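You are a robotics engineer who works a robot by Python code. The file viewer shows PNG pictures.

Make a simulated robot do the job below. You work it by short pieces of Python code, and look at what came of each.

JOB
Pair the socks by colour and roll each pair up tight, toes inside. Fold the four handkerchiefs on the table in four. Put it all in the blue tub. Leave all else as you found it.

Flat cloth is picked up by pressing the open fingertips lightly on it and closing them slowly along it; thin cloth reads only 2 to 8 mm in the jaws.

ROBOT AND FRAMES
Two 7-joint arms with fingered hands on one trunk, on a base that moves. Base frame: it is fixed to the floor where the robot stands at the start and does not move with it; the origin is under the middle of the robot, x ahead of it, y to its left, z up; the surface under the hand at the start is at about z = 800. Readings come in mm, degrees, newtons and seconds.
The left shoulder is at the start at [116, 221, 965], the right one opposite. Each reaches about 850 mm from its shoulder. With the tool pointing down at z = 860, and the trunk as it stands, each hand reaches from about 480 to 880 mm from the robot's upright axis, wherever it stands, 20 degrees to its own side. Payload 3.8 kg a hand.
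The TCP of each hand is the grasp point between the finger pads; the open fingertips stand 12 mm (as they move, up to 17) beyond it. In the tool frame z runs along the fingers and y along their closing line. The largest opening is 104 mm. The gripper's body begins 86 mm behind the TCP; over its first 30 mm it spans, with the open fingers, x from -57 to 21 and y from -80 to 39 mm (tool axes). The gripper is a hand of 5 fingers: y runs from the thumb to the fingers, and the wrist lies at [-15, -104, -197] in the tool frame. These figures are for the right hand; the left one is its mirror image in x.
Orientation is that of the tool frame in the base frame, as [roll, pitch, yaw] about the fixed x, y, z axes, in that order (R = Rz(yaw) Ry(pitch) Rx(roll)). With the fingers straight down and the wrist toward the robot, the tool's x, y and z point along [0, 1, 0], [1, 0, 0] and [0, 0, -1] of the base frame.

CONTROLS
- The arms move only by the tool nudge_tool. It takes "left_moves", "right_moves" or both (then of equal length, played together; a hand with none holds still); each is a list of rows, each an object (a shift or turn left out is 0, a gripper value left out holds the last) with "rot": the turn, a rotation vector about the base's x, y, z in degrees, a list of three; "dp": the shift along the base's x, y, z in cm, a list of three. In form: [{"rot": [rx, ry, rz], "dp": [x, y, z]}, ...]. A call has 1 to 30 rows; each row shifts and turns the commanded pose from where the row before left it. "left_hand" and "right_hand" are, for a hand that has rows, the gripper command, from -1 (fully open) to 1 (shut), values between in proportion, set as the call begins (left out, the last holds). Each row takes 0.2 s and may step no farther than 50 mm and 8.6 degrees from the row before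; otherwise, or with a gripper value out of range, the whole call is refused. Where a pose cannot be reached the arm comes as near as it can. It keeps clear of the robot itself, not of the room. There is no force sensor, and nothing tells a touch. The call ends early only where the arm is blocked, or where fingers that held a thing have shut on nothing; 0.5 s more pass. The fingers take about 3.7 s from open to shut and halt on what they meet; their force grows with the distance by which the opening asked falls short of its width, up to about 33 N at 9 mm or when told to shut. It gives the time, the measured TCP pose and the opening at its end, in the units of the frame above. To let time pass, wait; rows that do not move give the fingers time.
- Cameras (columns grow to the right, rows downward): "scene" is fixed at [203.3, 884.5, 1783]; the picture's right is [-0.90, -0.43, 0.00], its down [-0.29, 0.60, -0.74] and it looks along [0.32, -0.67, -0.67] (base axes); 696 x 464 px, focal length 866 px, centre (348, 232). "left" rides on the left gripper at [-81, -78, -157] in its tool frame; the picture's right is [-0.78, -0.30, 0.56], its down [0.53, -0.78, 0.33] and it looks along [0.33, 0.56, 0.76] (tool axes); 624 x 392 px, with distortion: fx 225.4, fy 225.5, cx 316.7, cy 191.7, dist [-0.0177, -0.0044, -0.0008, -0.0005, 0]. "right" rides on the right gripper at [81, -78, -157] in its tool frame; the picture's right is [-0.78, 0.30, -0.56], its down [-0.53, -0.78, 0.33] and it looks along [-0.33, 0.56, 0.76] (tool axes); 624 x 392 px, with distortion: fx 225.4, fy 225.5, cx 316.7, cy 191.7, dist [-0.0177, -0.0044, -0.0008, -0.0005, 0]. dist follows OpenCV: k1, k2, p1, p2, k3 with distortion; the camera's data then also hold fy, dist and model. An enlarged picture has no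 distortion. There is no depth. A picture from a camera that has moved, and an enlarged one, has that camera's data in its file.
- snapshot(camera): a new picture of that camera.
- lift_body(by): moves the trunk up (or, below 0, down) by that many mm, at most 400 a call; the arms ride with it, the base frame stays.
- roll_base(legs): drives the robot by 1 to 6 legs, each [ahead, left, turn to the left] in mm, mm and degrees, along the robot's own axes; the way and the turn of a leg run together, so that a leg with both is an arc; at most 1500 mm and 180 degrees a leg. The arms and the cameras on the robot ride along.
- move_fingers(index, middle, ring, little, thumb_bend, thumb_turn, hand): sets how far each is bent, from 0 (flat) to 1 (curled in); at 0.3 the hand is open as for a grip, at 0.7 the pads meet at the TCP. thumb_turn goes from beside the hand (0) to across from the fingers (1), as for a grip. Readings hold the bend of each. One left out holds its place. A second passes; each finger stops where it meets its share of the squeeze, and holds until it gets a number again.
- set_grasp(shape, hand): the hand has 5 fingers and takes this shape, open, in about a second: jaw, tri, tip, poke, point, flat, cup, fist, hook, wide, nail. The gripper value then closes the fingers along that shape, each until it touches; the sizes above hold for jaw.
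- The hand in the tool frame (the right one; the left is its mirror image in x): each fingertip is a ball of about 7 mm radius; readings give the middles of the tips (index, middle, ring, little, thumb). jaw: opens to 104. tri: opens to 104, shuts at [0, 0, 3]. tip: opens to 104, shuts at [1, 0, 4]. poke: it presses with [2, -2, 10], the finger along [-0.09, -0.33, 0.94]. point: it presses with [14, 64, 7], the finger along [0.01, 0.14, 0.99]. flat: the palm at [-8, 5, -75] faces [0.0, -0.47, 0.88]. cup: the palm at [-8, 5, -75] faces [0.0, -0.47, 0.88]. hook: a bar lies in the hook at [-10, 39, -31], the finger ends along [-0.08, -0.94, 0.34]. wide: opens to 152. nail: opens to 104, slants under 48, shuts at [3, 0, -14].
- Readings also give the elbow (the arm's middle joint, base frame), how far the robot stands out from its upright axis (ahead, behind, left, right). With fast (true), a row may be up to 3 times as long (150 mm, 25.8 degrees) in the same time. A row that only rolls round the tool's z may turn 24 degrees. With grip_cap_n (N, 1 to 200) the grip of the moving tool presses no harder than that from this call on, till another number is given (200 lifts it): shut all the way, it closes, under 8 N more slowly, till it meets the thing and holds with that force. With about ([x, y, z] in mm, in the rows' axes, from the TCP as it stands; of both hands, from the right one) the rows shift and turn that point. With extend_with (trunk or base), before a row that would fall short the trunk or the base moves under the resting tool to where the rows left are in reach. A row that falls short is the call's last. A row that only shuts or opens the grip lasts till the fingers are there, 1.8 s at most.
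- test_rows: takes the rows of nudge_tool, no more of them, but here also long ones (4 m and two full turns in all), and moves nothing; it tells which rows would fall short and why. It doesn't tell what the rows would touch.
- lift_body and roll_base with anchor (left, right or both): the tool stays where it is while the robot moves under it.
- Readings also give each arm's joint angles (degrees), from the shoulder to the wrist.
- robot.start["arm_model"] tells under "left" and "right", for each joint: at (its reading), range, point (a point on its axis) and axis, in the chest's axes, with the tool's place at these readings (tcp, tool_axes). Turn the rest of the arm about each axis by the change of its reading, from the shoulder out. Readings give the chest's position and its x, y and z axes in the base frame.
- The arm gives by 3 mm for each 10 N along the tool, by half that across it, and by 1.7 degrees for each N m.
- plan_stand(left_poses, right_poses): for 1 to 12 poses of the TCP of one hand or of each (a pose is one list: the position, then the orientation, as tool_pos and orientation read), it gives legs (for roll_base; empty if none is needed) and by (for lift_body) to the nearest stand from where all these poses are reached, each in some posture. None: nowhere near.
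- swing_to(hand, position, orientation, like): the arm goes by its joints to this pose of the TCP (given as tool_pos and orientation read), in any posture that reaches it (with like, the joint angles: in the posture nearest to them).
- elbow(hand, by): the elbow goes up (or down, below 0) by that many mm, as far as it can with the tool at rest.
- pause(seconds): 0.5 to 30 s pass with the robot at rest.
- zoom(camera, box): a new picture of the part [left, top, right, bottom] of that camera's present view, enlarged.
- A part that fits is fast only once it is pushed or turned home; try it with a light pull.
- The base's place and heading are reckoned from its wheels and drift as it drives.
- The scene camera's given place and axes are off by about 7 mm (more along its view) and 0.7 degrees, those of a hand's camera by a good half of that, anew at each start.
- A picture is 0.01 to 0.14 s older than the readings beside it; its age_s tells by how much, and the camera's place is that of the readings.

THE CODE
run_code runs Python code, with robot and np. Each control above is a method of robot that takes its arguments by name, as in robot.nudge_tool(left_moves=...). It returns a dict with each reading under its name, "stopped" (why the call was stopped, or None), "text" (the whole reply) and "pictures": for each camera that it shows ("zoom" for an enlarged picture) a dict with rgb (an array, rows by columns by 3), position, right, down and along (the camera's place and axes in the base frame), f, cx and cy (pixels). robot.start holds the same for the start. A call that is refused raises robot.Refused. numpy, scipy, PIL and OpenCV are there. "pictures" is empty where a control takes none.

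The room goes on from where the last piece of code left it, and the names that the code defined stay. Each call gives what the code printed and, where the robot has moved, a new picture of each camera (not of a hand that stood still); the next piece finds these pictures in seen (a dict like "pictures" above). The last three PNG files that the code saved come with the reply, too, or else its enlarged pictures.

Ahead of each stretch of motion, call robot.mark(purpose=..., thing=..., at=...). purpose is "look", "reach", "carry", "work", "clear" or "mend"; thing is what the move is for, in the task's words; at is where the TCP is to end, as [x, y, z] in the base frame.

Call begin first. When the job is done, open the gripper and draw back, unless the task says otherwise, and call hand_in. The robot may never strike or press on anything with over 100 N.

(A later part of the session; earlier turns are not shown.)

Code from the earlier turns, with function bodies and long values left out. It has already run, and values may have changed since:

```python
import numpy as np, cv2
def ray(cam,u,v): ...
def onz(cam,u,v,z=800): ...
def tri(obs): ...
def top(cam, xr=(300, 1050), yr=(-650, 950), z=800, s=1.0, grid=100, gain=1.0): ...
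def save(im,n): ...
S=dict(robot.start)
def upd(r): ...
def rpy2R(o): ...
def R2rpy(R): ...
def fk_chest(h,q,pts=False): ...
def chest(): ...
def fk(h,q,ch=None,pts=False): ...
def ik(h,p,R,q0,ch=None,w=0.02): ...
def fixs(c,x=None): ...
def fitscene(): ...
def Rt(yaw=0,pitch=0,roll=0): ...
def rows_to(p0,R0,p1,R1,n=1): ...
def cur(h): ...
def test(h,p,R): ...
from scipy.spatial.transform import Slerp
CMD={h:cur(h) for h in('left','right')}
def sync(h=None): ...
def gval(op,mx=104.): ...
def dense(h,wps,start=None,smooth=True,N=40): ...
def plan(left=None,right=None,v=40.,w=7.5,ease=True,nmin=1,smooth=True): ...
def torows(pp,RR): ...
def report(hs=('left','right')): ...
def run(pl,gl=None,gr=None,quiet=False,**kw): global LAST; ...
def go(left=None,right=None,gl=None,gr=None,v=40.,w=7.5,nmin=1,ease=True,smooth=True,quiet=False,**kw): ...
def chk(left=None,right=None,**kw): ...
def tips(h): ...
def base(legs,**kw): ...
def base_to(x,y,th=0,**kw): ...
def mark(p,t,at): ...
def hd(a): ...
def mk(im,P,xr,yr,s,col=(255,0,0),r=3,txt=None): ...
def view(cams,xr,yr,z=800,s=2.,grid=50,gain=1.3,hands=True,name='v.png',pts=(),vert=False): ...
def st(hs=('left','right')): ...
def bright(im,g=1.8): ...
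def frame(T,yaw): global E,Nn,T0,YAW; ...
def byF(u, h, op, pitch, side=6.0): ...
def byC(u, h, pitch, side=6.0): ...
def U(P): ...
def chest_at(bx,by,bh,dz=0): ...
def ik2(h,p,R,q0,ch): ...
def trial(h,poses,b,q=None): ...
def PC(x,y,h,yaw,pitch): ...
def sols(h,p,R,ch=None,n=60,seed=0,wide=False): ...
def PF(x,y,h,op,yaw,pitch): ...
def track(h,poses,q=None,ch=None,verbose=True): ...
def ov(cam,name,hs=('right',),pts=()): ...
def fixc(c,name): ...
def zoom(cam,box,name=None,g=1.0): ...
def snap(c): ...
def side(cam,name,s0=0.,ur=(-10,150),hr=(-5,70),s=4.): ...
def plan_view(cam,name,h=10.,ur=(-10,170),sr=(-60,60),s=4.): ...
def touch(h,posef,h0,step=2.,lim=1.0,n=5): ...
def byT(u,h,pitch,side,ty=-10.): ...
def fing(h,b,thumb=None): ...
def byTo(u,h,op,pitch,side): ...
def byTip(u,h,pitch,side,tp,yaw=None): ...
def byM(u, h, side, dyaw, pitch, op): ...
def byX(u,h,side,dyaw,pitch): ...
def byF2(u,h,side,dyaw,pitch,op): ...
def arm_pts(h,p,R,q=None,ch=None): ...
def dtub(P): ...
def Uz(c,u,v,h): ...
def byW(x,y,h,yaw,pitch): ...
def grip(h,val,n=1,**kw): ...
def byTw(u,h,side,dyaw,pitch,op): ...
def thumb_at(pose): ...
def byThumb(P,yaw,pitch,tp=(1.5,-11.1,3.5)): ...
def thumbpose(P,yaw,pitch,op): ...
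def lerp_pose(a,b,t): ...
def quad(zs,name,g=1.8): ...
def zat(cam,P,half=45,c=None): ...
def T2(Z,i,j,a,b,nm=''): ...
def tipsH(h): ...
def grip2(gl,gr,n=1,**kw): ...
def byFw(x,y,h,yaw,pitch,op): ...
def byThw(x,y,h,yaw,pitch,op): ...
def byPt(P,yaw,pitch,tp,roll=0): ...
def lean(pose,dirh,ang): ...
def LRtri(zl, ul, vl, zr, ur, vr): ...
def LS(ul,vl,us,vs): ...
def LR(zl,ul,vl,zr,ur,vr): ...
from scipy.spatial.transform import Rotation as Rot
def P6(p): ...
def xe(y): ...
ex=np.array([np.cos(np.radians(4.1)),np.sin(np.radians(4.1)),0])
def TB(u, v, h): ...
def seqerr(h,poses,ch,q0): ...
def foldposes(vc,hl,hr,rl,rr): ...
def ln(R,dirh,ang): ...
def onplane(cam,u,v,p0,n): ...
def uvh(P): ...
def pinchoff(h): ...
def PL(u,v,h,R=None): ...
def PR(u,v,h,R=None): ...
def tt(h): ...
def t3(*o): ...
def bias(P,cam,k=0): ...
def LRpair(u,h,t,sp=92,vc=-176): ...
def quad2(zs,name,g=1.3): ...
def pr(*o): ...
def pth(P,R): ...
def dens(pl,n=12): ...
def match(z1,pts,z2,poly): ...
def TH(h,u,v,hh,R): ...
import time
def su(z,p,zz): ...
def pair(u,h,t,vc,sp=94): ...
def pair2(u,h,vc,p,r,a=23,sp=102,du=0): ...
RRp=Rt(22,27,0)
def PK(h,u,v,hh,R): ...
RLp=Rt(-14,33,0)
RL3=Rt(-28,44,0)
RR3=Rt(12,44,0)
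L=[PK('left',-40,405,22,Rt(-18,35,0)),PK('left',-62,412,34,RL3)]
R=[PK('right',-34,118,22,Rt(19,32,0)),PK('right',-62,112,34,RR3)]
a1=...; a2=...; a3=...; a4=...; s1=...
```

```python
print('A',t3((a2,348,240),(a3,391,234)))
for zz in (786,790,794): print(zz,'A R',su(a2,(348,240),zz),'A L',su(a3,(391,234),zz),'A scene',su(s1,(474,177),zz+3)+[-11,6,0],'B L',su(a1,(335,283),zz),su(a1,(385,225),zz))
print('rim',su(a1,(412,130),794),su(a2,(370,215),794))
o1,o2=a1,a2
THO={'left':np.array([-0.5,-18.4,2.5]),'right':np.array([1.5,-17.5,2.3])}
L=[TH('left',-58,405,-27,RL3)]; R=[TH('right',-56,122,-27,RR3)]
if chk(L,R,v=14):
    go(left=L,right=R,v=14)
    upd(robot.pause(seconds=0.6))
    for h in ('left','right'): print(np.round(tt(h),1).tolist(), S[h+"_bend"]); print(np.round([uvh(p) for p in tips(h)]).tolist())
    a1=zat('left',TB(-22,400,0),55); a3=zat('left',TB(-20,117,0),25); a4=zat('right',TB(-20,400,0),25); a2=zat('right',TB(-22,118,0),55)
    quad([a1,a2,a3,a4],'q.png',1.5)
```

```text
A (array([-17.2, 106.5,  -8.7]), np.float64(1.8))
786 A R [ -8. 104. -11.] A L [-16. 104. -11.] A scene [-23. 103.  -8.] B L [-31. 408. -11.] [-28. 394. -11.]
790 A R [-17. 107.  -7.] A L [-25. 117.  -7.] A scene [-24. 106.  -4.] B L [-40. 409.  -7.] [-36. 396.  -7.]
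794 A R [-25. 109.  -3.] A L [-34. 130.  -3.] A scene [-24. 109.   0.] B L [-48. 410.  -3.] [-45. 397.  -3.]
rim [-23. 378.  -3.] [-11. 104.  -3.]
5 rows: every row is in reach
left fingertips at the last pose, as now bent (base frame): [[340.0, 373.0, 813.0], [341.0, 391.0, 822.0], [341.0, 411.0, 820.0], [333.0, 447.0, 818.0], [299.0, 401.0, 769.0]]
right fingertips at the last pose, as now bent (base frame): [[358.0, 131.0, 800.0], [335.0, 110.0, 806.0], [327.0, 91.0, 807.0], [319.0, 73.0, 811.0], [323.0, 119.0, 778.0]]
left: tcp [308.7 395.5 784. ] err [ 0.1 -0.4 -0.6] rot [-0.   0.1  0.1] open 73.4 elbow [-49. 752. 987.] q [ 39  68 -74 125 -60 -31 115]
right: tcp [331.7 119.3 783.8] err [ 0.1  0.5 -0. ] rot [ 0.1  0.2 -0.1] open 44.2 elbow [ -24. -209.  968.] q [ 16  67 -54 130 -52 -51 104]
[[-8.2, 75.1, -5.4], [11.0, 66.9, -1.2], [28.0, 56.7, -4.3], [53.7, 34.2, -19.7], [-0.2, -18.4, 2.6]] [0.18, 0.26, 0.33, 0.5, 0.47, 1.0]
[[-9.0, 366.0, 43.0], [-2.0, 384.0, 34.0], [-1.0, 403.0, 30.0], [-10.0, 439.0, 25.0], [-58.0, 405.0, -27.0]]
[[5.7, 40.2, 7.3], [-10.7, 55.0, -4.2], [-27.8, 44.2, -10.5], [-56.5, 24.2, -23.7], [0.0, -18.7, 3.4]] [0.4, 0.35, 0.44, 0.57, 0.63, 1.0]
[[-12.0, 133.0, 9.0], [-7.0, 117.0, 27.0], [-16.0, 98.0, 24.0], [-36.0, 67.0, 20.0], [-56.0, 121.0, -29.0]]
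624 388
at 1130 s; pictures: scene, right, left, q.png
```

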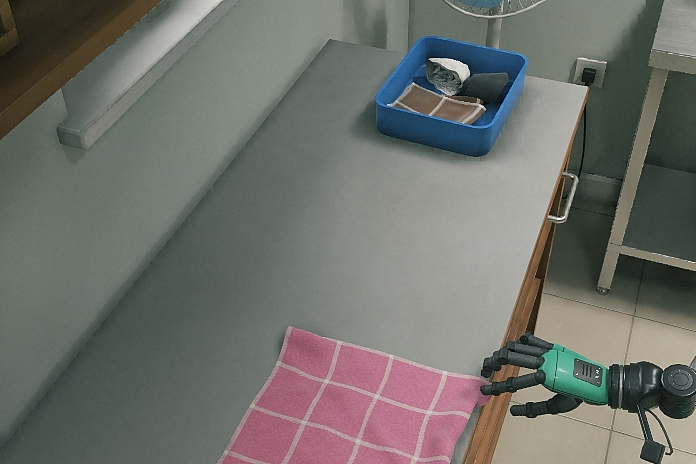

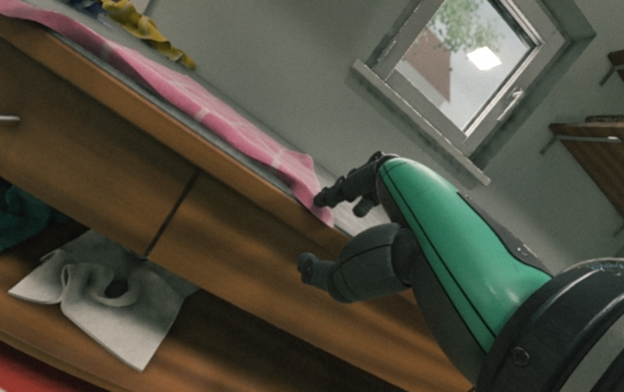

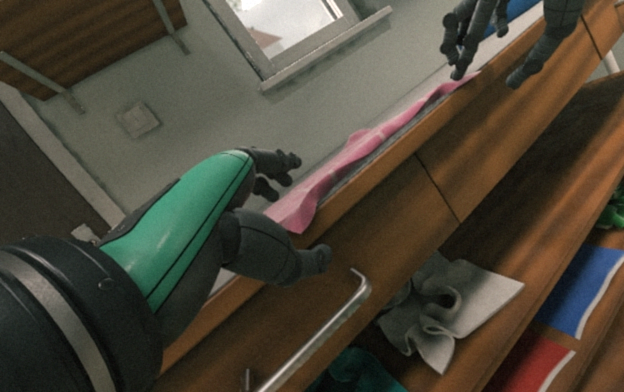

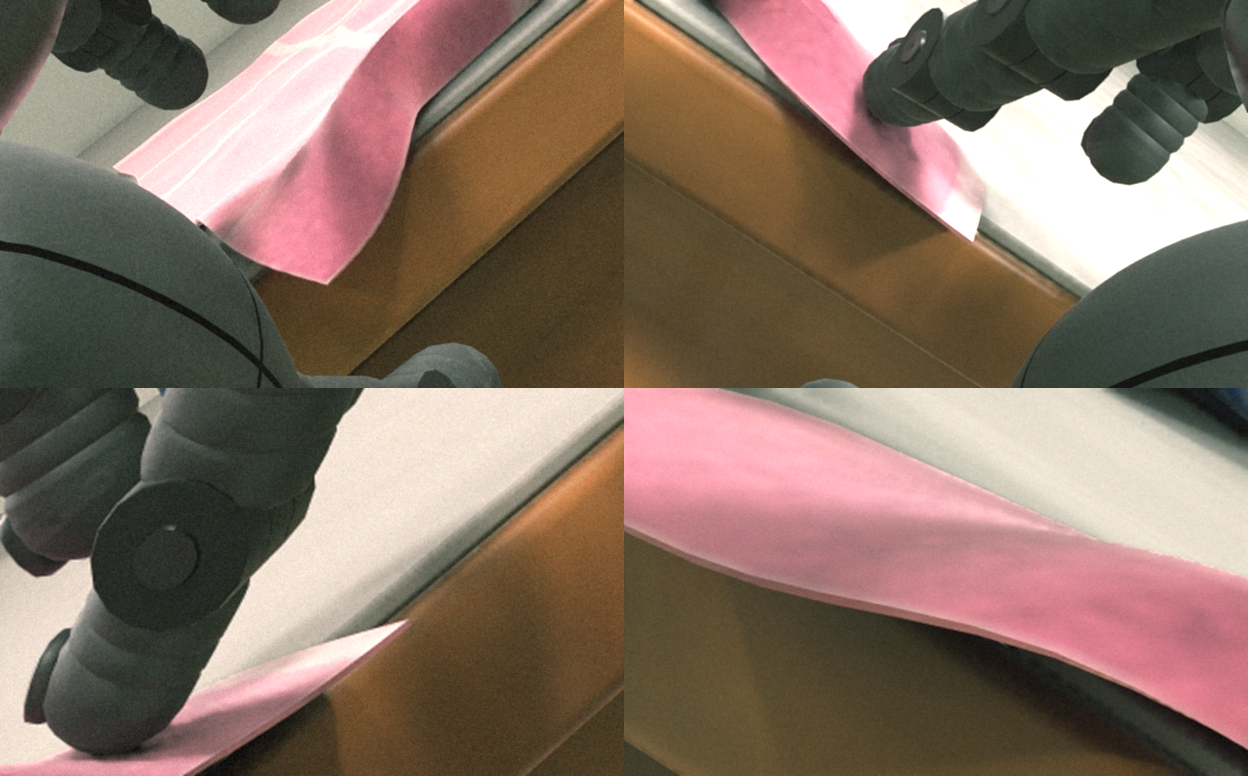

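```python
print('B',t3((o1,335,283),(a1,327,283)),'A',t3((o2,348,240),(a2,349,241)))
print('B near edge',[np.round(uvh(np.array(m[0],float))).tolist() for m in match(a1,[(355,250),(385,205),(405,160)],o1,[(335,283),(365,252),(388,215),(402,170),(406,115)])])
print('B left edge',[np.round(uvh(np.array(m[0],float))).tolist() for m in match(a1,[(290,272),(250,260)],o1,[(335,283),(300,272),(250,245),(210,220)])])
print('A near edge',[np.round(uvh(np.array(m[0],float))).tolist() for m in match(a2,[(300,205),(250,168),(200,122)],o2,[(348,240),(290,202),(240,162),(195,120),(165,75)])])
print('rim L',[np.round(uvh(np.array(m[0],float))).tolist() for m in match(a1,[(413,140)],o1,[(400,140),(412,130),(430,113)])])
for uu in (-22,-18,-14,-10): print(uu,'L top/bot',[np.round(uvh(onplane(a1,*p,TB(uu,0,0),ex)))[2] for p in [(500,68),(500,240)]],'R',[np.round(uvh(onplane(a2,*p,TB(uu,0,0),ex)))[2] for p in [(400,262),(200,275)]])
upd(robot.pause(seconds=1.0))
for h in ('left','right'): print(np.round(tt(h),1).tolist(), S[h+"_bend"]); print(np.round([uvh(p) for p in tips(h)]).tolist())
```

```text
B (array([-31.5, 408.1, -10.7]), np.float64(0.4)) A (array([-27.5, 110.1,  -1.5]), np.float64(0.4))
B near edge [[-36.0, 402.0, -8.0], [-35.0, 394.0, -6.0], [-30.0, 385.0, -4.0]]
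B left edge [[-43.0, 411.0, -2.0], [-5.0, 414.0, -5.0]]
A near edge [[-32.0, 122.0, 0.0], [-27.0, 131.0, -1.0], [-25.0, 142.0, 0.0]]
rim L [[-18.0, 380.0, -5.0]]
-22 L top/bot [np.float64(-4.0), np.float64(-28.0)] R [np.float64(-1.0), np.float64(-22.0)]
-18 L top/bot [np.float64(-5.0), np.float64(-29.0)] R [np.float64(-2.0), np.float64(-24.0)]
-14 L top/bot [np.float64(-6.0), np.float64(-30.0)] R [np.float64(-3.0), np.float64(-25.0)]
-10 L top/bot [np.float64(-7.0), np.float64(-32.0)] R [np.float64(-4.0), np.float64(-27.0)]
[[-8.8, 77.8, -8.3], [11.2, 74.0, -1.4], [28.9, 67.6, -4.8], [48.4, 42.8, -18.5], [-0.2, -18.4, 2.6]] [0.16, 0.21, 0.26, 0.45, 0.63, 1.0]
[[-10.0, 365.0, 47.0], [3.0, 381.0, 39.0], [6.0, 400.0, 37.0], [-7.0, 431.0, 30.0], [-58.0, 405.0, -28.0]]
[[5.7, 40.2, 7.3], [-10.2, 63.8, -1.0], [-27.8, 50.7, -7.6], [-55.9, 30.7, -21.0], [0.0, -18.7, 3.4]] [0.4, 0.28, 0.38, 0.53, 0.63, 1.0]
[[-12.0, 133.0, 9.0], [2.0, 118.0, 31.0], [-10.0, 99.0, 27.0], [-29.0, 68.0, 22.0], [-56.0, 121.0, -29.0]]
at 1131 s; pictures: scene, left
```

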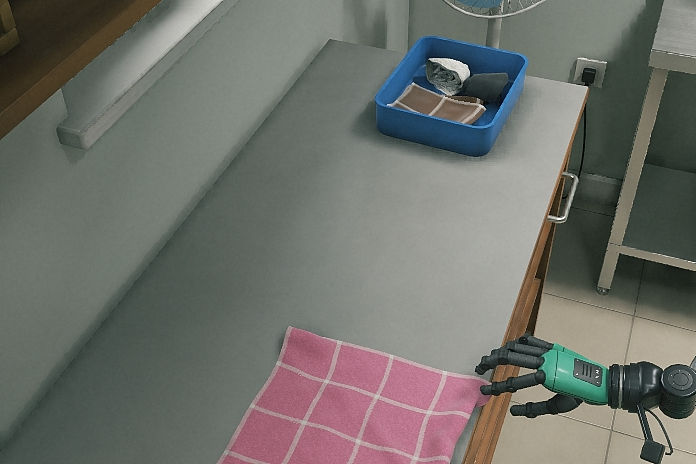

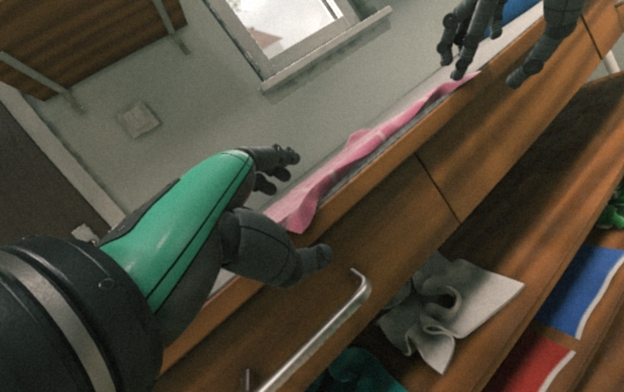

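```python
upd(robot.move_fingers(index=.16,hand='right')); upd(robot.pause(seconds=0.6))
print(np.round([uvh(p) for p in tips('right')]).tolist())
if uvh(tips('right')[0])[2]>25:
    THO={h:tt(h)[4] for h in ('left','right')}
    L=[TH('left',-36,397,-28,RL3),TH('left',-27,396,-24,RL3),TH('left',-27,396,-4,RL3),TH('left',-26,396,7,RL3),TH('left',-21,396,11,RL3)]
    R=[TH('right',-32,122,-24,RR3),TH('right',-22,122,-18,RR3),TH('right',-22,122,-2,RR3),TH('right',-21,122,8,RR3),TH('right',-15,122,11,RR3)]
    if chk(L,R,v=9): go(left=L,right=R,v=9)
    for h in ('left','right'): print(np.round([uvh(p) for p in tips(h)]).tolist())
    a1=zat('left',TB(-22,398,12),50); a3=zat('left',TB(-20,120,12),25); a4=zat('right',TB(-20,398,12),25); a2=zat('right',TB(-18,120,12),50)
    quad([a1,a2,a3,a4],'q.png',1.5)
    s1=zat('scene',TB(0,120,10),35); save(bright(s1['rgb'],1.3),'s.png')
```

```text
[[-12.0, 133.0, 9.0], [11.0, 119.0, 40.0], [4.0, 100.0, 37.0], [-19.0, 76.0, 31.0], [-56.0, 121.0, -29.0]]
at 1132 s; pictures: scene
```

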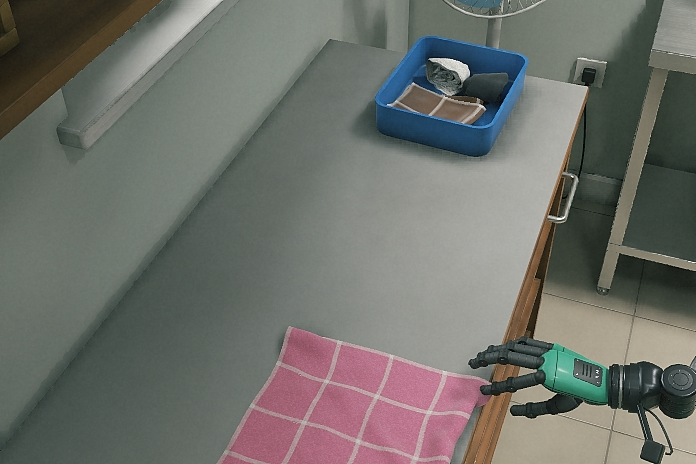

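```python
mark('mend','pink handkerchief',TB(-55,122,-10))
THO={h:tt(h)[4] for h in ('left','right')}
go(right=[TH('right',-60,122,-16,RR3)],v=8)
upd(robot.move_fingers(index=.16,hand='right')); upd(robot.pause(seconds=0.8))
print(np.round([uvh(p) for p in tips('right')]).tolist(), S['right_bend'])
a2=zat('right',TB(-22,118,0),55); s1=zat('scene',TB(0,120,10),35); quad([a2,s1],'q.png',1.4)
```

```text
right: tcp [327.9 120.2 795.8] err [ 0.5  0.2 -0.6] rot [0.1 0.3 0. ] open 44.4 elbow [ -24. -213.  974.] q [ 16  68 -53 132 -50 -52 102]
[[-16.0, 135.0, 22.0], [10.0, 122.0, 57.0], [7.0, 102.0, 59.0], [-13.0, 80.0, 59.0], [-60.0, 122.0, -16.0]] [0.4, 0.16, 0.16, 0.24, 0.62, 1.0]
624 388
at 1135 s; pictures: scene, right, q.png
```

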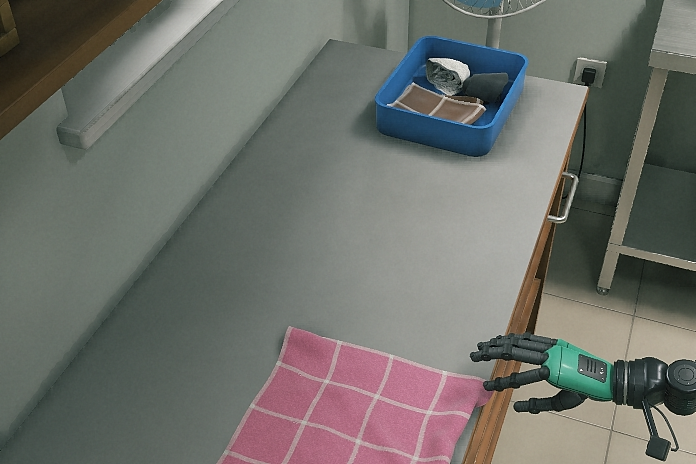

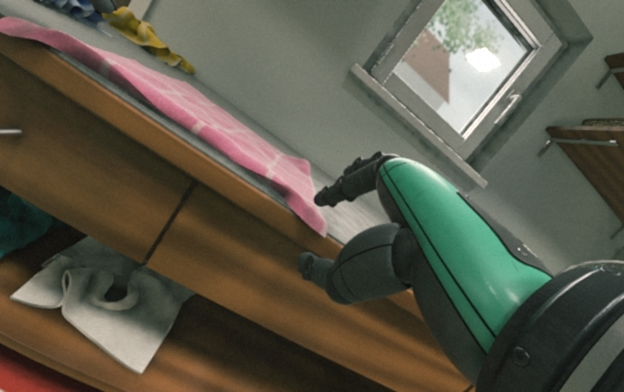

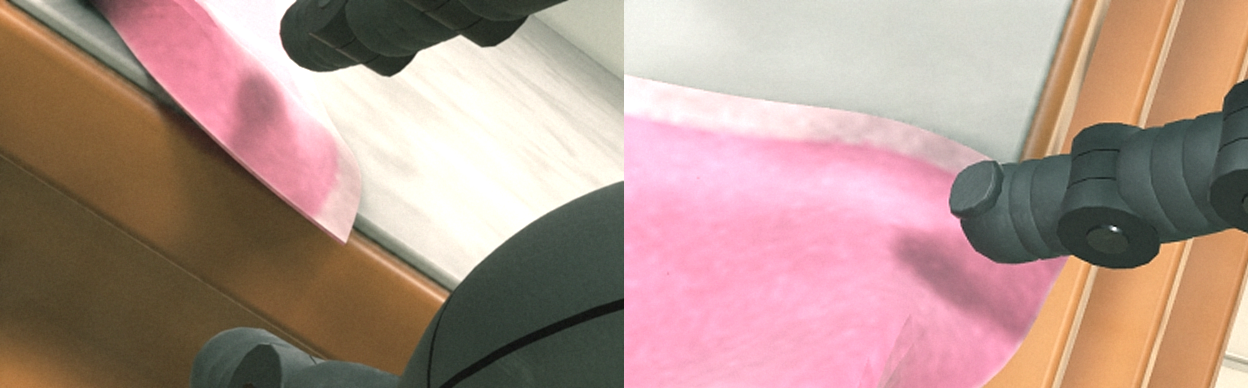

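```python
r=upd(robot.move_fingers(index=.10,hand='right')); print(r['text'][:900])
print(np.round(tt('right'),1).tolist(), S['right_bend'])
```

```text
time_s: 1136.3
left_tool_pos: [308.8, 395.8, 784.1]
left_orientation: [136.1, 0.1, 62.1]
left_opening: 79.3
left_shape: fingers
left_bend: [0.16, 0.16, 0.16, 0.19, 0.44, 1.0]
left_fingertips: [[-8.8, 77.8, -8.3], [11.6, 83.1, -2.2], [29.3, 80.0, -8.0], [47.7, 64.0, -23.4], [0.4, -15.2, 2.5]]
left_joint angles: [39.3, 68.0, -74.1, 125.2, -60.3, -31.2, 114.5]
left_elbow: [-49.0, 752.0, 987.1]
right_tool_pos: [327.9, 120.3, 795.6]
right_orientation: [136.3, -0.2, 102.0]
right_opening: 44.5
right_shape: fingers
right_bend: [0.4, 0.16, 0.16, 0.24, 0.62, 1.0]
right_fingertips: [[6.8, 40.8, 6.3], [-10.1, 82.0, -2.1], [-29.6, 79.3, -7.6], [-48.2, 62.6, -23.6], [0.2, -18.1, 2.4]]
right_joint angles: [15.9, 68.1, -53.3, 132.3, -50.0, -52.1, 102.3]
right_elbow: [-24.1, -213.0, 974.1]
trunk travel left (down, up): [-185.0, 272.0]
robot x, y, heading: [-149.6, 261.3, 4.1]
stands out: [540.0, 370.0, 5
[[6.8, 40.8, 6.3], [-10.1, 82.0, -2.1], [-29.6, 79.3, -7.6], [-48.2, 62.6, -23.6], [0.2, -18.1, 2.4]] [0.4, 0.16, 0.16, 0.24, 0.62, 1.0]
at 1136 s; pictures: scene
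```

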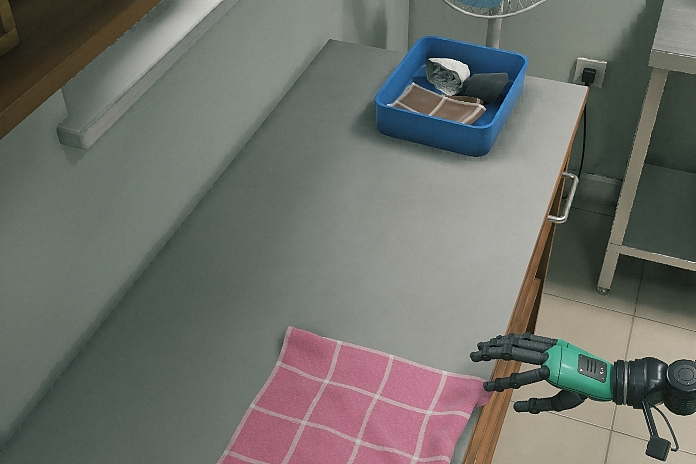

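```python
upd(robot.set_grasp(shape='jaw',hand='right')); print(np.round(tt('right'),1).tolist(), S['right_bend'])
upd(robot.move_fingers(thumb_bend=.62,hand='right')); upd(robot.pause(seconds=0.6)); print(np.round(tt('right'),1).tolist(), S['right_bend'])
for h in ('left','right'): print(np.round([uvh(p) for p in tips(h)]).tolist())
```

```text
[[6.6, 55.2, 4.3], [-11.1, 60.6, 3.6], [-27.0, 60.3, 0.4], [-43.9, 59.5, -20.9], [-0.3, -58.0, 1.9]] [0.32, 0.3, 0.3, 0.27, 0.36, 0.97]
[[6.6, 55.2, 4.3], [-10.8, 58.6, 4.0], [-26.5, 59.2, -0.3], [-44.1, 56.8, -19.3], [6.1, -19.2, 3.7]] [0.32, 0.3, 0.3, 0.31, 0.47, 0.97]
[[-10.0, 365.0, 47.0], [8.0, 378.0, 46.0], [12.0, 397.0, 48.0], [4.0, 424.0, 50.0], [-55.0, 404.0, -25.0]]
[[-7.0, 136.0, 34.0], [-2.0, 119.0, 36.0], [-3.0, 103.0, 40.0], [-15.0, 84.0, 52.0], [-61.0, 128.0, -17.0]]
at 1139 s; pictures: scene, right
```

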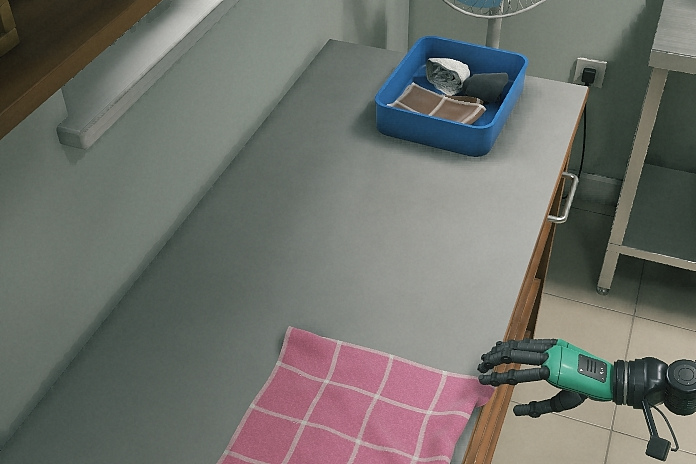

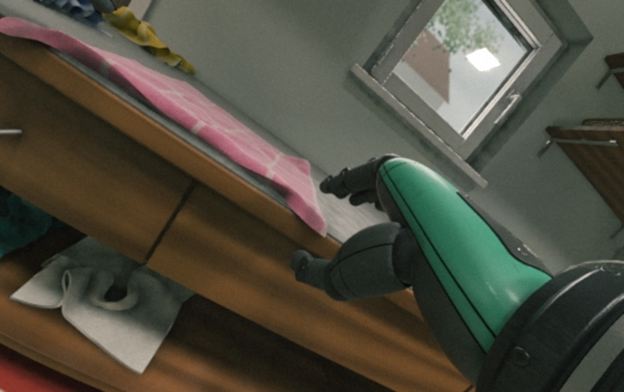

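```python
mark('reach','pink handkerchief',TB(-18,260,11))
THO={h:tt(h)[4] for h in ('left','right')}
L=[TH('left',-36,397,-27,RL3),TH('left',-27,396,-24,RL3),TH('left',-27,396,-4,RL3),TH('left',-26,396,7,RL3),TH('left',-21,396,11,RL3)]
R=[TH('right',-36,123,-18,RR3),TH('right',-22,123,-17,RR3),TH('right',-22,123,-2,RR3),TH('right',-21,123,8,RR3),TH('right',-15,123,11,RR3)]
if chk(L,R,v=9): go(left=L,right=R,v=9)
for h in ('left','right'): print(np.round([uvh(p) for p in tips(h)]).tolist())
a1=zat('left',TB(-22,398,12),50); a3=zat('left',TB(-20,120,12),25); a4=zat('right',TB(-20,398,12),25); a2=zat('right',TB(-18,120,12),50)
quad([a1,a2,a3,a4],'q.png',1.5)
s1=zat('scene',TB(0,120,10),35); save(bright(s1['rgb'],1.3),'s.png')
```

```text
10 rows: every row is in reach
left fingertips at the last pose, as now bent (base frame): [[385.0, 358.0, 880.0], [401.0, 372.0, 879.0], [403.0, 391.0, 881.0], [393.0, 418.0, 882.0], [336.0, 394.0, 808.0]]
right fingertips at the last pose, as now bent (base frame): [[414.0, 133.0, 859.0], [420.0, 117.0, 862.0], [420.0, 101.0, 864.0], [409.0, 82.0, 877.0], [361.0, 122.0, 807.0]]
left: tcp [344.4 389.4 819.7] err [ 0.7 -0.4 -0.7] rot [-0.1  0.   0.1] open 84.0 elbow [-29. 749. 990.] q [ 46  66 -73 125 -45 -28 104]
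right: tcp [373.7 118.1 823.9] err [ 0.1 -0.2 -0.1] rot [0.1 0.3 0. ] open 59.3 elbow [  -4. -209.  974.] q [ 24  67 -51 130 -38 -48  96]
[[25.0, 356.0, 83.0], [43.0, 369.0, 82.0], [47.0, 388.0, 84.0], [39.0, 416.0, 84.0], [-24.0, 397.0, 7.0]]
[[39.0, 131.0, 62.0], [43.0, 114.0, 64.0], [43.0, 98.0, 68.0], [31.0, 78.0, 80.0], [-15.0, 123.0, 11.0]]
624 388
at 1142 s; pictures: scene, right, left, q.png, s.png
```

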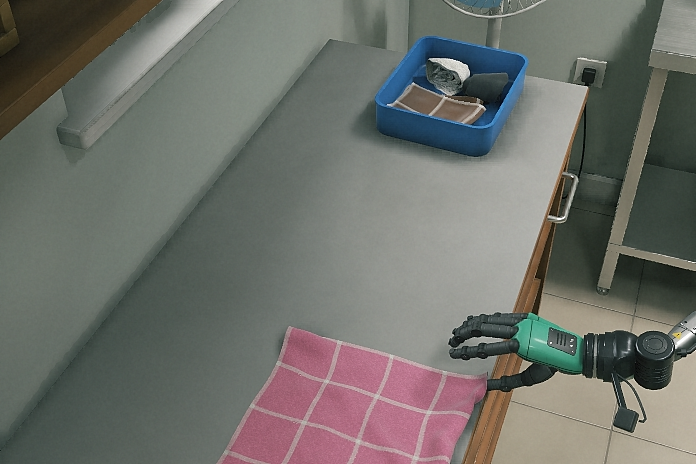

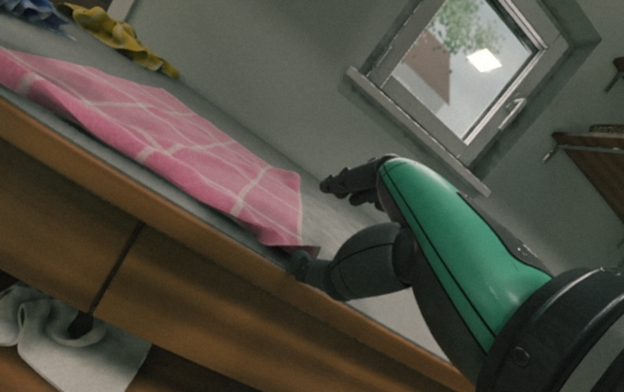

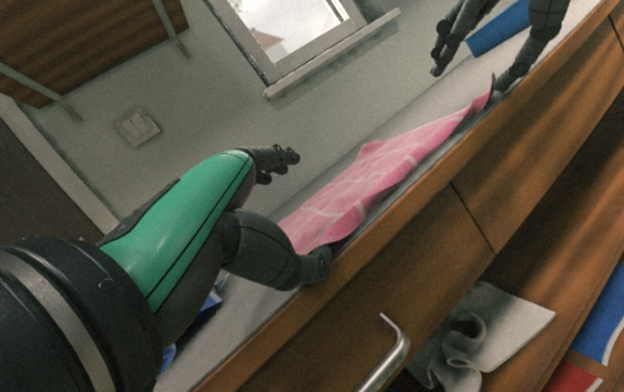

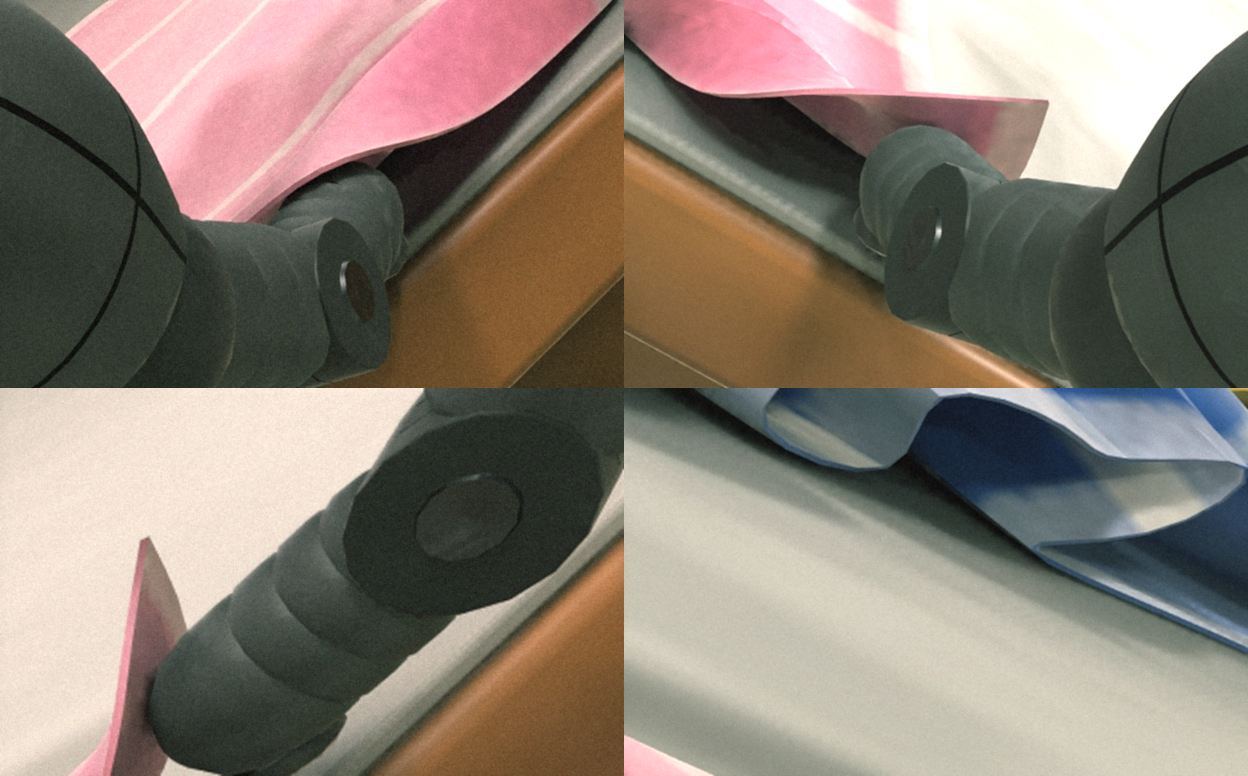

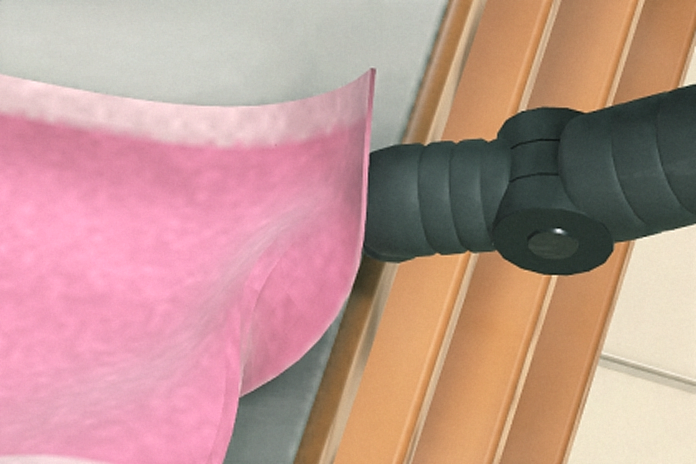

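```python
go(left=[(CMD['left'][0]+3*ex-[0,0,1.],RL3)],right=[(CMD['right'][0]+1.5*ex-[0,0,3.],RR3)],v=5,quiet=True)
upd(robot.move_fingers(index=.76,middle=.76,thumb_bend=.68,hand='left'))
upd(robot.move_fingers(index=.76,middle=.76,thumb_bend=.68,hand='right'))
upd(robot.pause(seconds=1.5))
for h in ('left','right'): print(np.round(tt(h),1).tolist(), S[h+'_bend']); print(np.round([uvh(p) for p in tips(h)]).tolist())
a1=zat('left',TB(-16,396,14),40); a3=zat('left',TB(-12,122,14),20); a2=zat('right',TB(-12,122,14),40); s1=zat('scene',TB(0,120,10),30)
quad([a1,a2,a3,s1],'q.png',1.5)
```

```text
[[-4.7, -2.0, -2.3], [10.5, -4.0, -7.1], [29.3, 80.0, -8.0], [48.9, 64.4, -25.0], [1.4, -13.3, 4.3]] [0.74, 0.76, 0.16, 0.17, 0.68, 1.0]
[[-15.0, 388.0, 22.0], [-11.0, 403.0, 24.0], [50.0, 388.0, 83.0], [41.0, 416.0, 85.0], [-15.0, 395.0, 10.0]]
[[5.6, 1.3, -0.0], [-9.9, -3.0, -7.1], [-26.5, 59.2, -0.3], [-44.1, 56.8, -19.3], [6.2, -13.2, 3.0]] [0.73, 0.76, 0.3, 0.31, 0.67, 0.98]
[[-1.0, 125.0, 24.0], [-7.0, 108.0, 26.0], [44.0, 98.0, 64.0], [32.0, 79.0, 76.0], [-10.0, 124.0, 12.0]]
624 388
at 1147 s; pictures: scene, right, left, q.png
```

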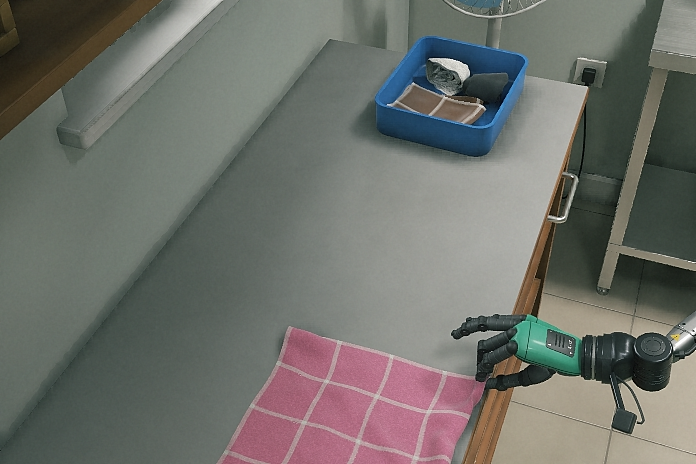

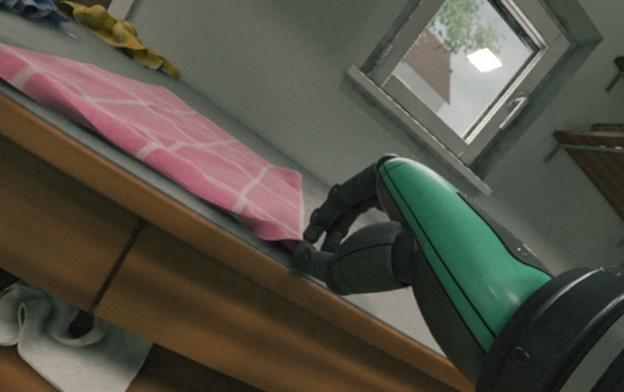

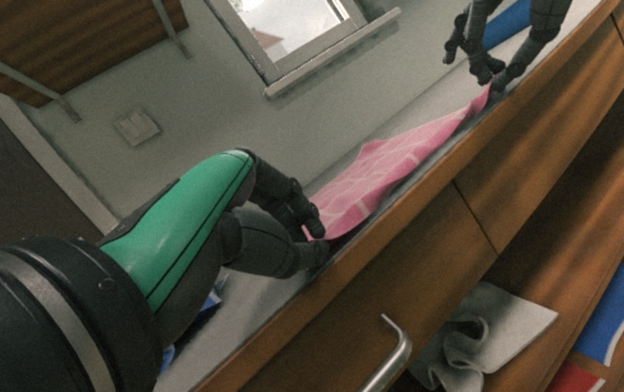

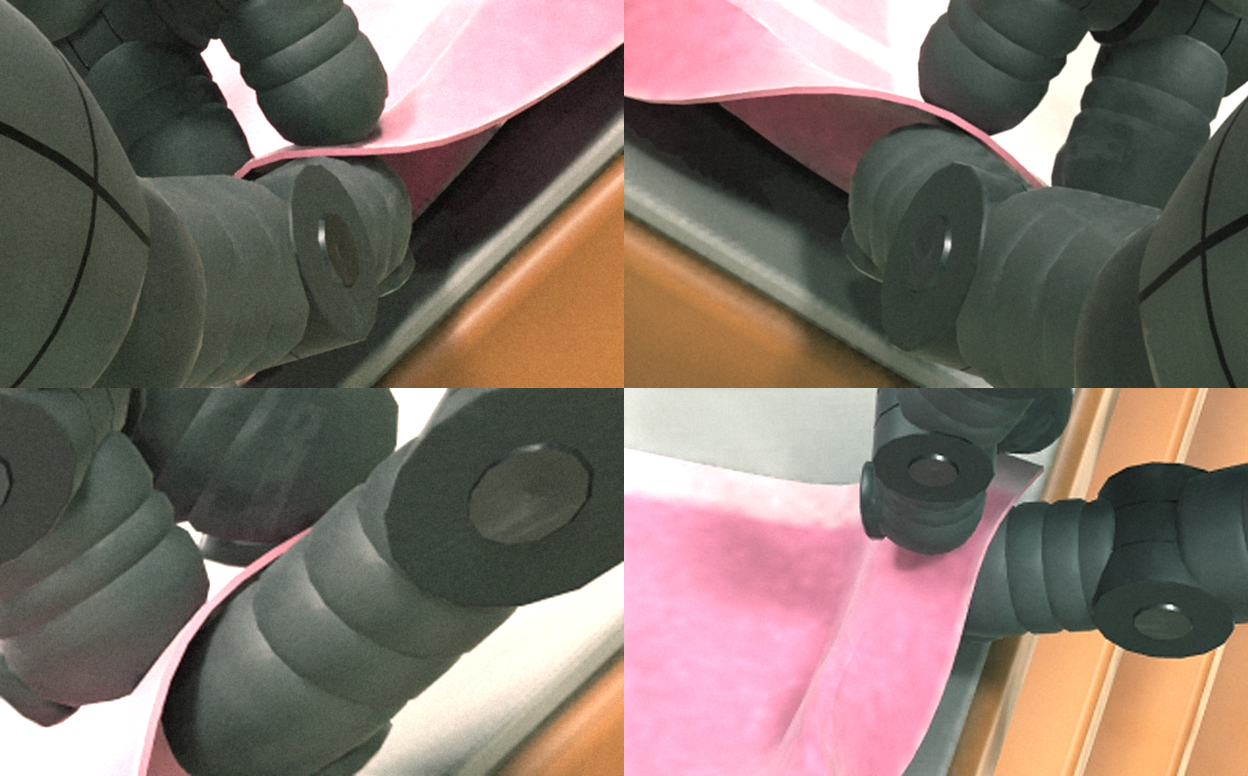

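```python
for h in ('left','right'): upd(robot.move_fingers(thumb_bend=.73,hand=h))
for h in ('left','right'): print(np.round(tt(h),1).tolist(), S[h+'_bend'])
oL=pinchoff('left'); oR=pinchoff('right'); print(oL,oR)
v0=-235
fp=[(0,345),(0,318),(78,288),(132,240),(182,185),(220,135),(165,138),(100,118),(52,76),(28,32),(15,16)]
qL=np.array(S['left_joint angles'],float); qR=np.array(S['right_joint angles'],float)
for b in [(13,-140,0),(13,-170,12),(20,-200,20)]:
    ch=chest_at(*b,0)
    for RR_ in [Rt(0,10,-20),Rt(20,10,-30),Rt(40,10,-35),Rt(55,10,-45)]:
        e,qs=seqerr('left',[PL(-13,v0+d,hh,RR_) for d,hh in fp],ch,qL); print(b,'L',np.round(e).astype(int),np.round(qs[1]).astype(int),np.round(qs[-1]).astype(int))
    for RR_ in [Rt(30,10,5),Rt(50,10,0),Rt(70,10,-10)]:
        e,qs=seqerr('right',[PR(285,v0+d,hh,RR_) for d,hh in fp],ch,qR); print(b,'R',np.round(e).astype(int),np.round(qs[1]).astype(int),np.round(qs[-1]).astype(int))
print(robot.start['arm_model']['left']['range'])
```

```text
[[-5.3, -1.7, -2.8], [10.5, -4.0, -7.1], [29.3, 80.0, -8.0], [48.9, 64.4, -25.0], [1.1, -12.5, 4.4]] [0.74, 0.76, 0.16, 0.17, 0.68, 1.0]
[[5.2, 1.7, -0.2], [-9.9, -3.8, -8.1], [-26.5, 59.2, -0.3], [-44.1, 56.8, -19.3], [5.7, -11.1, 3.9]] [0.72, 0.76, 0.3, 0.31, 0.69, 0.99]
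[-2.1 -7.1  0.8] [ 5.45 -4.7   1.85]
(13, -140, 0) L [ 0  0  0 21 49 61 51 24  0  0  0] [134  24 -82 124  76 -84 110] [  79   26 -100  131   12  -86  114]
(13, -140, 0) L [ 0  0  0 33 67 84 65 29  0  0  0] [140  19 -86 126  76 -90 137] [ 59  22 -90 129  -7 -99 120]
(13, -140, 0) L [ 0  0  0 23 59 81 51  8  0  0  0] [150   9 -91 121  84 -98 158] [  89    5 -113  122   21 -114  167]
(13, -140, 0) L [ 1 10 18 30 61 80 57 41 43 39 36] [ 141    3  -87  118   77 -114  171] [  80    9 -110  121   10 -114  171]
(13, -140, 0) R [0 0 0 0 0 0 0 0 0 0 0] [105  27 -62  67  79 -72   9] [ 80  32 -77  75  67 -40  15]
(13, -140, 0) R [0 0 0 0 0 0 0 0 0 0 0] [105  23 -58  56  88 -75 -18] [ 79  29 -71  66  86 -44 -23]
(13, -140, 0) R [0 0 0 0 0 0 0 0 0 0 0] [ 126   24 -103   51  -43   62  130] [ 94  28 -97  62 -59  37 122]
(13, -170, 12) L [ 0  0  0  0 21 28 22  1  0  0  0] [128  18 -77 121  74 -80 102] [ 76  22 -97 127  12 -79 104]
(13, -170, 12) L [ 0  0  0 16 42 51 40 11  0  0  0] [135  15 -82 124  71 -86 130] [ 58  19 -90 127  -6 -91 112]
(13, -170, 12) L [ 0  0  0 12 43 60 37  0  0  0  0] [145   6 -86 120  78 -95 152] [  42   10  -85  121  -26 -104  116]
(13, -170, 12) L [ 0  0  0 11 42 56 30 15 19 16 13] [ 148   -1  -88  118   78 -102  171] [  83   -1 -114  117   11 -114  171]
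(13, -170, 12) R [0 0 0 0 0 0 0 0 0 0 0] [101  43 -57  81  74 -76  18] [ 76  49 -74  88  58 -41  28]
(13, -170, 12) R [0 0 0 0 0 0 0 0 0 0 0] [106  43 -63  73  91 -73  -8] [ 76  47 -72  81  81 -40 -10]
(13, -170, 12) R [0 0 0 0 0 0 0 0 0 0 0] [123  44 -92  69 -63  63 145] [  98   46 -105   78  -63   29  134]
(20, -200, 20) L [0 0 0 0 5 7 6 0 0 0 0] [125  16 -75 120  74 -77  97] [ 73  21 -95 127  13 -74  96]
(20, -200, 20) L [ 0  0  0  8 27 31 27  5  0  0  0] [131  14 -79 124  70 -83 124] [ 61  19 -92 127  -3 -85 111]
(20, -200, 20) L [ 0  0  0 10 36 48 32  0  0  0  0] [142   6 -83 122  74 -92 148] [ 27   8 -77 123 -34 -91 100]
(20, -200, 20) L [ 0  0  0 13 40 51 28  0  3  1  0] [ 145    0  -85  121   74 -100  168] [  83   -4 -115  118    9 -114  169]
(20, -200, 20) R [0 0 0 0 0 0 0 0 0 0 0] [ 98  53 -54  90  73 -79  24] [ 75  59 -75  96  53 -41  39]
(20, -200, 20) R [0 0 0 0 0 0 0 0 0 0 0] [101  52 -57  83  86 -76  -1] [ 74  58 -71  90  75 -38   1]
(20, -200, 20) R [ 0  0  0  0  1 29  0  0  0  0  0] [-29 131  48  80 -42  50 142] [-54 135  34  88 -15  12 107]
[[-66.0, 170.0], [-23.0, 147.0], [-147.0, 147.0], [2.0, 144.0], [-164.0, 164.0], [-115.0, 115.0], [-172.0, 172.0]]
at 1149 s; pictures: scene
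```

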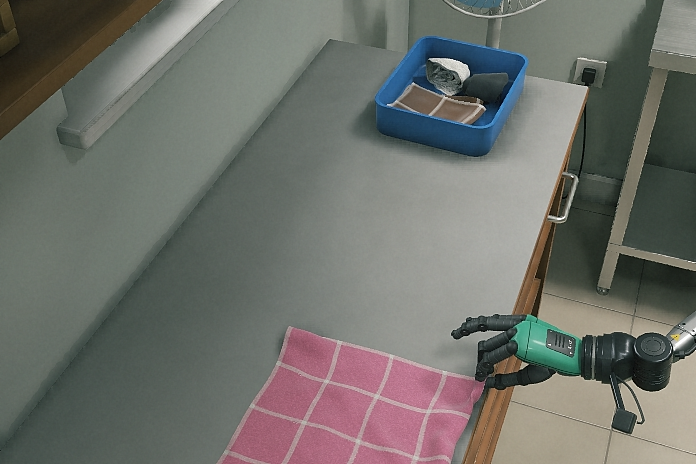

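```python
import itertools
t0=time.time()
fp2=[(0,345),(78,288),(182,185),(220,135),(100,118),(15,16)]
res=[]
for bx,by,th,dz in itertools.product((-70,-40,-10),(-200,-120,-40),(0,15),(0,120)):
    ch=chest_at(bx,by,th,dz)
    eL,qs=seqerr('left',[PL(-13,v0+d,hh,Rt(30,12,-30)) for d,hh in fp2],ch,qL)
    eR,qr=seqerr('right',[PR(285,v0+d,hh,Rt(48,14,0)) for d,hh in fp2],ch,qR)
    res.append((round(max(eL.max(),eR.max())),bx,by,th,dz,round(eL.max()),round(eR.max()),int(max(q[3] for q in qs)),int(min(q[3] for q in qr)),int(max(abs(q[5]) for q in qs)),int(max(abs(q[6]) for q in qs))))
    if time.time()-t0>40: break
for r in sorted(res)[:14]: print(r)
print(time.time()-t0)
```

```text
(0, -70, -200, 15, 0, 0, 0, 139, 34, 91, 123)
(0, -70, -200, 15, 120, 0, 0, 134, 19, 93, 128)
(0, -70, -120, 15, 0, 0, 0, 136, 45, 91, 131)
(0, -70, -120, 15, 120, 0, 0, 129, 37, 94, 135)
(0, -70, -40, 15, 0, 0, 0, 128, 39, 93, 137)
(0, -70, -40, 15, 120, 0, 0, 121, 32, 92, 137)
(0, -40, -200, 15, 120, 0, 0, 140, 45, 94, 134)
(0, -40, -120, 15, 0, 0, 0, 141, 59, 95, 137)
(0, -40, -120, 15, 120, 0, 0, 134, 54, 95, 141)
(0, -40, -40, 15, 0, 0, 0, 134, 55, 96, 141)
(0, -40, -40, 15, 120, 0, 0, 126, 51, 94, 142)
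(0, -10, -120, 15, 120, 0, 0, 139, 66, 96, 146)
(0, -10, -40, 0, 120, 0, 0, 140, 39, 106, 158)
(2, -10, -40, 15, 0, 0, 2, 138, 67, 99, 146)
15.708980560302734
at 1149 s; pictures: none, as the robot has not moved
```

```python
def xfer(P,R,bfrom,bto):
    A=Rot.from_euler('z',bto[2]-bfrom[2],degrees=True).as_matrix()
    return A@(P-[bfrom[0],bfrom[1],0])+[bto[0],bto[1],0], A@R
def pinchpt(h): P,R=cur(h); return P+R@(oL if h=='left' else oR)
def swingpath(pl0,pr0,Rl0,Rr0,pl1,pr1,Rl1,Rr1,ts):
    c0=(pl0+pr0)/2; c1=(pl1+pr1)/2; d0=pl0-pr0; d1=pl1-pr1
    a0=np.arctan2(d0[1],d0[0]); a1=np.arctan2(d1[1],d1[0]); a1=a0+(a1-a0+np.pi)%(2*np.pi)-np.pi
    s0=np.linalg.norm(d0[:2]); s1=np.linalg.norm(d1[:2]); L=[];R=[]
    sl=Slerp([0,1],Rot.from_matrix([Rl0,Rl1])); sr=Slerp([0,1],Rot.from_matrix([Rr0,Rr1]))
    for th_,tr,tc in ts:
        c=c0+(c1-c0)*tc; c[2]=c0[2]+(c1[2]-c0[2])*th_; a=a0+(a1-a0)*tr; s=s0+(s1-s0)*th_
        d=np.array([np.cos(a),np.sin(a),0])*s/2; Rl=sl(tr).as_matrix(); Rr=sr(tr).as_matrix()
        L.append((c+d-Rl@oL,Rl)); R.append((c-d-Rr@oR,Rr))
    return L,R
BF=(-62,-70,15); bnow=S['robot x, y, heading']
RLf=Rt(30,12,-30); RRf=Rt(48,14,0)
pl1,Rl1=xfer(TB(-13,v0,350),RLf,BF,bnow); pr1,Rr1=xfer(TB(273,v0,350),RRf,BF,bnow)
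print(uvh(pl1),uvh(pr1))
L,R=swingpath(pinchpt('left'),pinchpt('right'),CMD['left'][1],CMD['right'][1],pl1,pr1,Rl1,Rr1,[(0.12,0,0.05),(0.4,0.1,0.4),(0.7,0.35,0.8),(0.92,0.7,1),(1,1,1)])
print([np.round(uvh(p)).tolist() for p,_ in L]); print([np.round(uvh(p)).tolist() for p,_ in R])
mark('carry','pink handkerchief',(pl1+pr1)/2)
if chk(L,R,v=30):
    go(left=L[:1],right=R[:1],v=14,quiet=True)
    a1=zat('left',pinchpt('left'),40); a2=zat('right',pinchpt('right'),40); s1=zat('scene',pinchpt('right'),30); quad([a1,a2,s1],'q.png',1.5)
```

```text
[-121.9   21.8  350. ] [158.9 -32.2 350. ]
[[-8.0, 378.0, 63.0], [-17.0, 287.0, 156.0], [-49.0, 171.0, 255.0], [-93.0, 77.0, 326.0], [-116.0, 26.0, 351.0]]
[[0.0, 105.0, 62.0], [29.0, 12.0, 155.0], [86.0, -79.0, 255.0], [142.0, -88.0, 327.0], [165.0, -34.0, 353.0]]
19 rows: every row is in reach
left fingertips at the last pose, as now bent (base frame): [[267.0, 14.0, 1152.0], [261.0, 28.0, 1148.0], [334.0, 71.0, 1157.0], [312.0, 90.0, 1159.0], [259.0, 13.0, 1141.0]]
right fingertips at the last pose, as now bent (base frame): [[550.0, -16.0, 1150.0], [554.0, -34.0, 1156.0], [614.0, -10.0, 1164.0], [619.0, -26.0, 1181.0], [541.0, -24.0, 1143.0]]
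624 388
at 1150 s; pictures: scene, right, left, q.png
```

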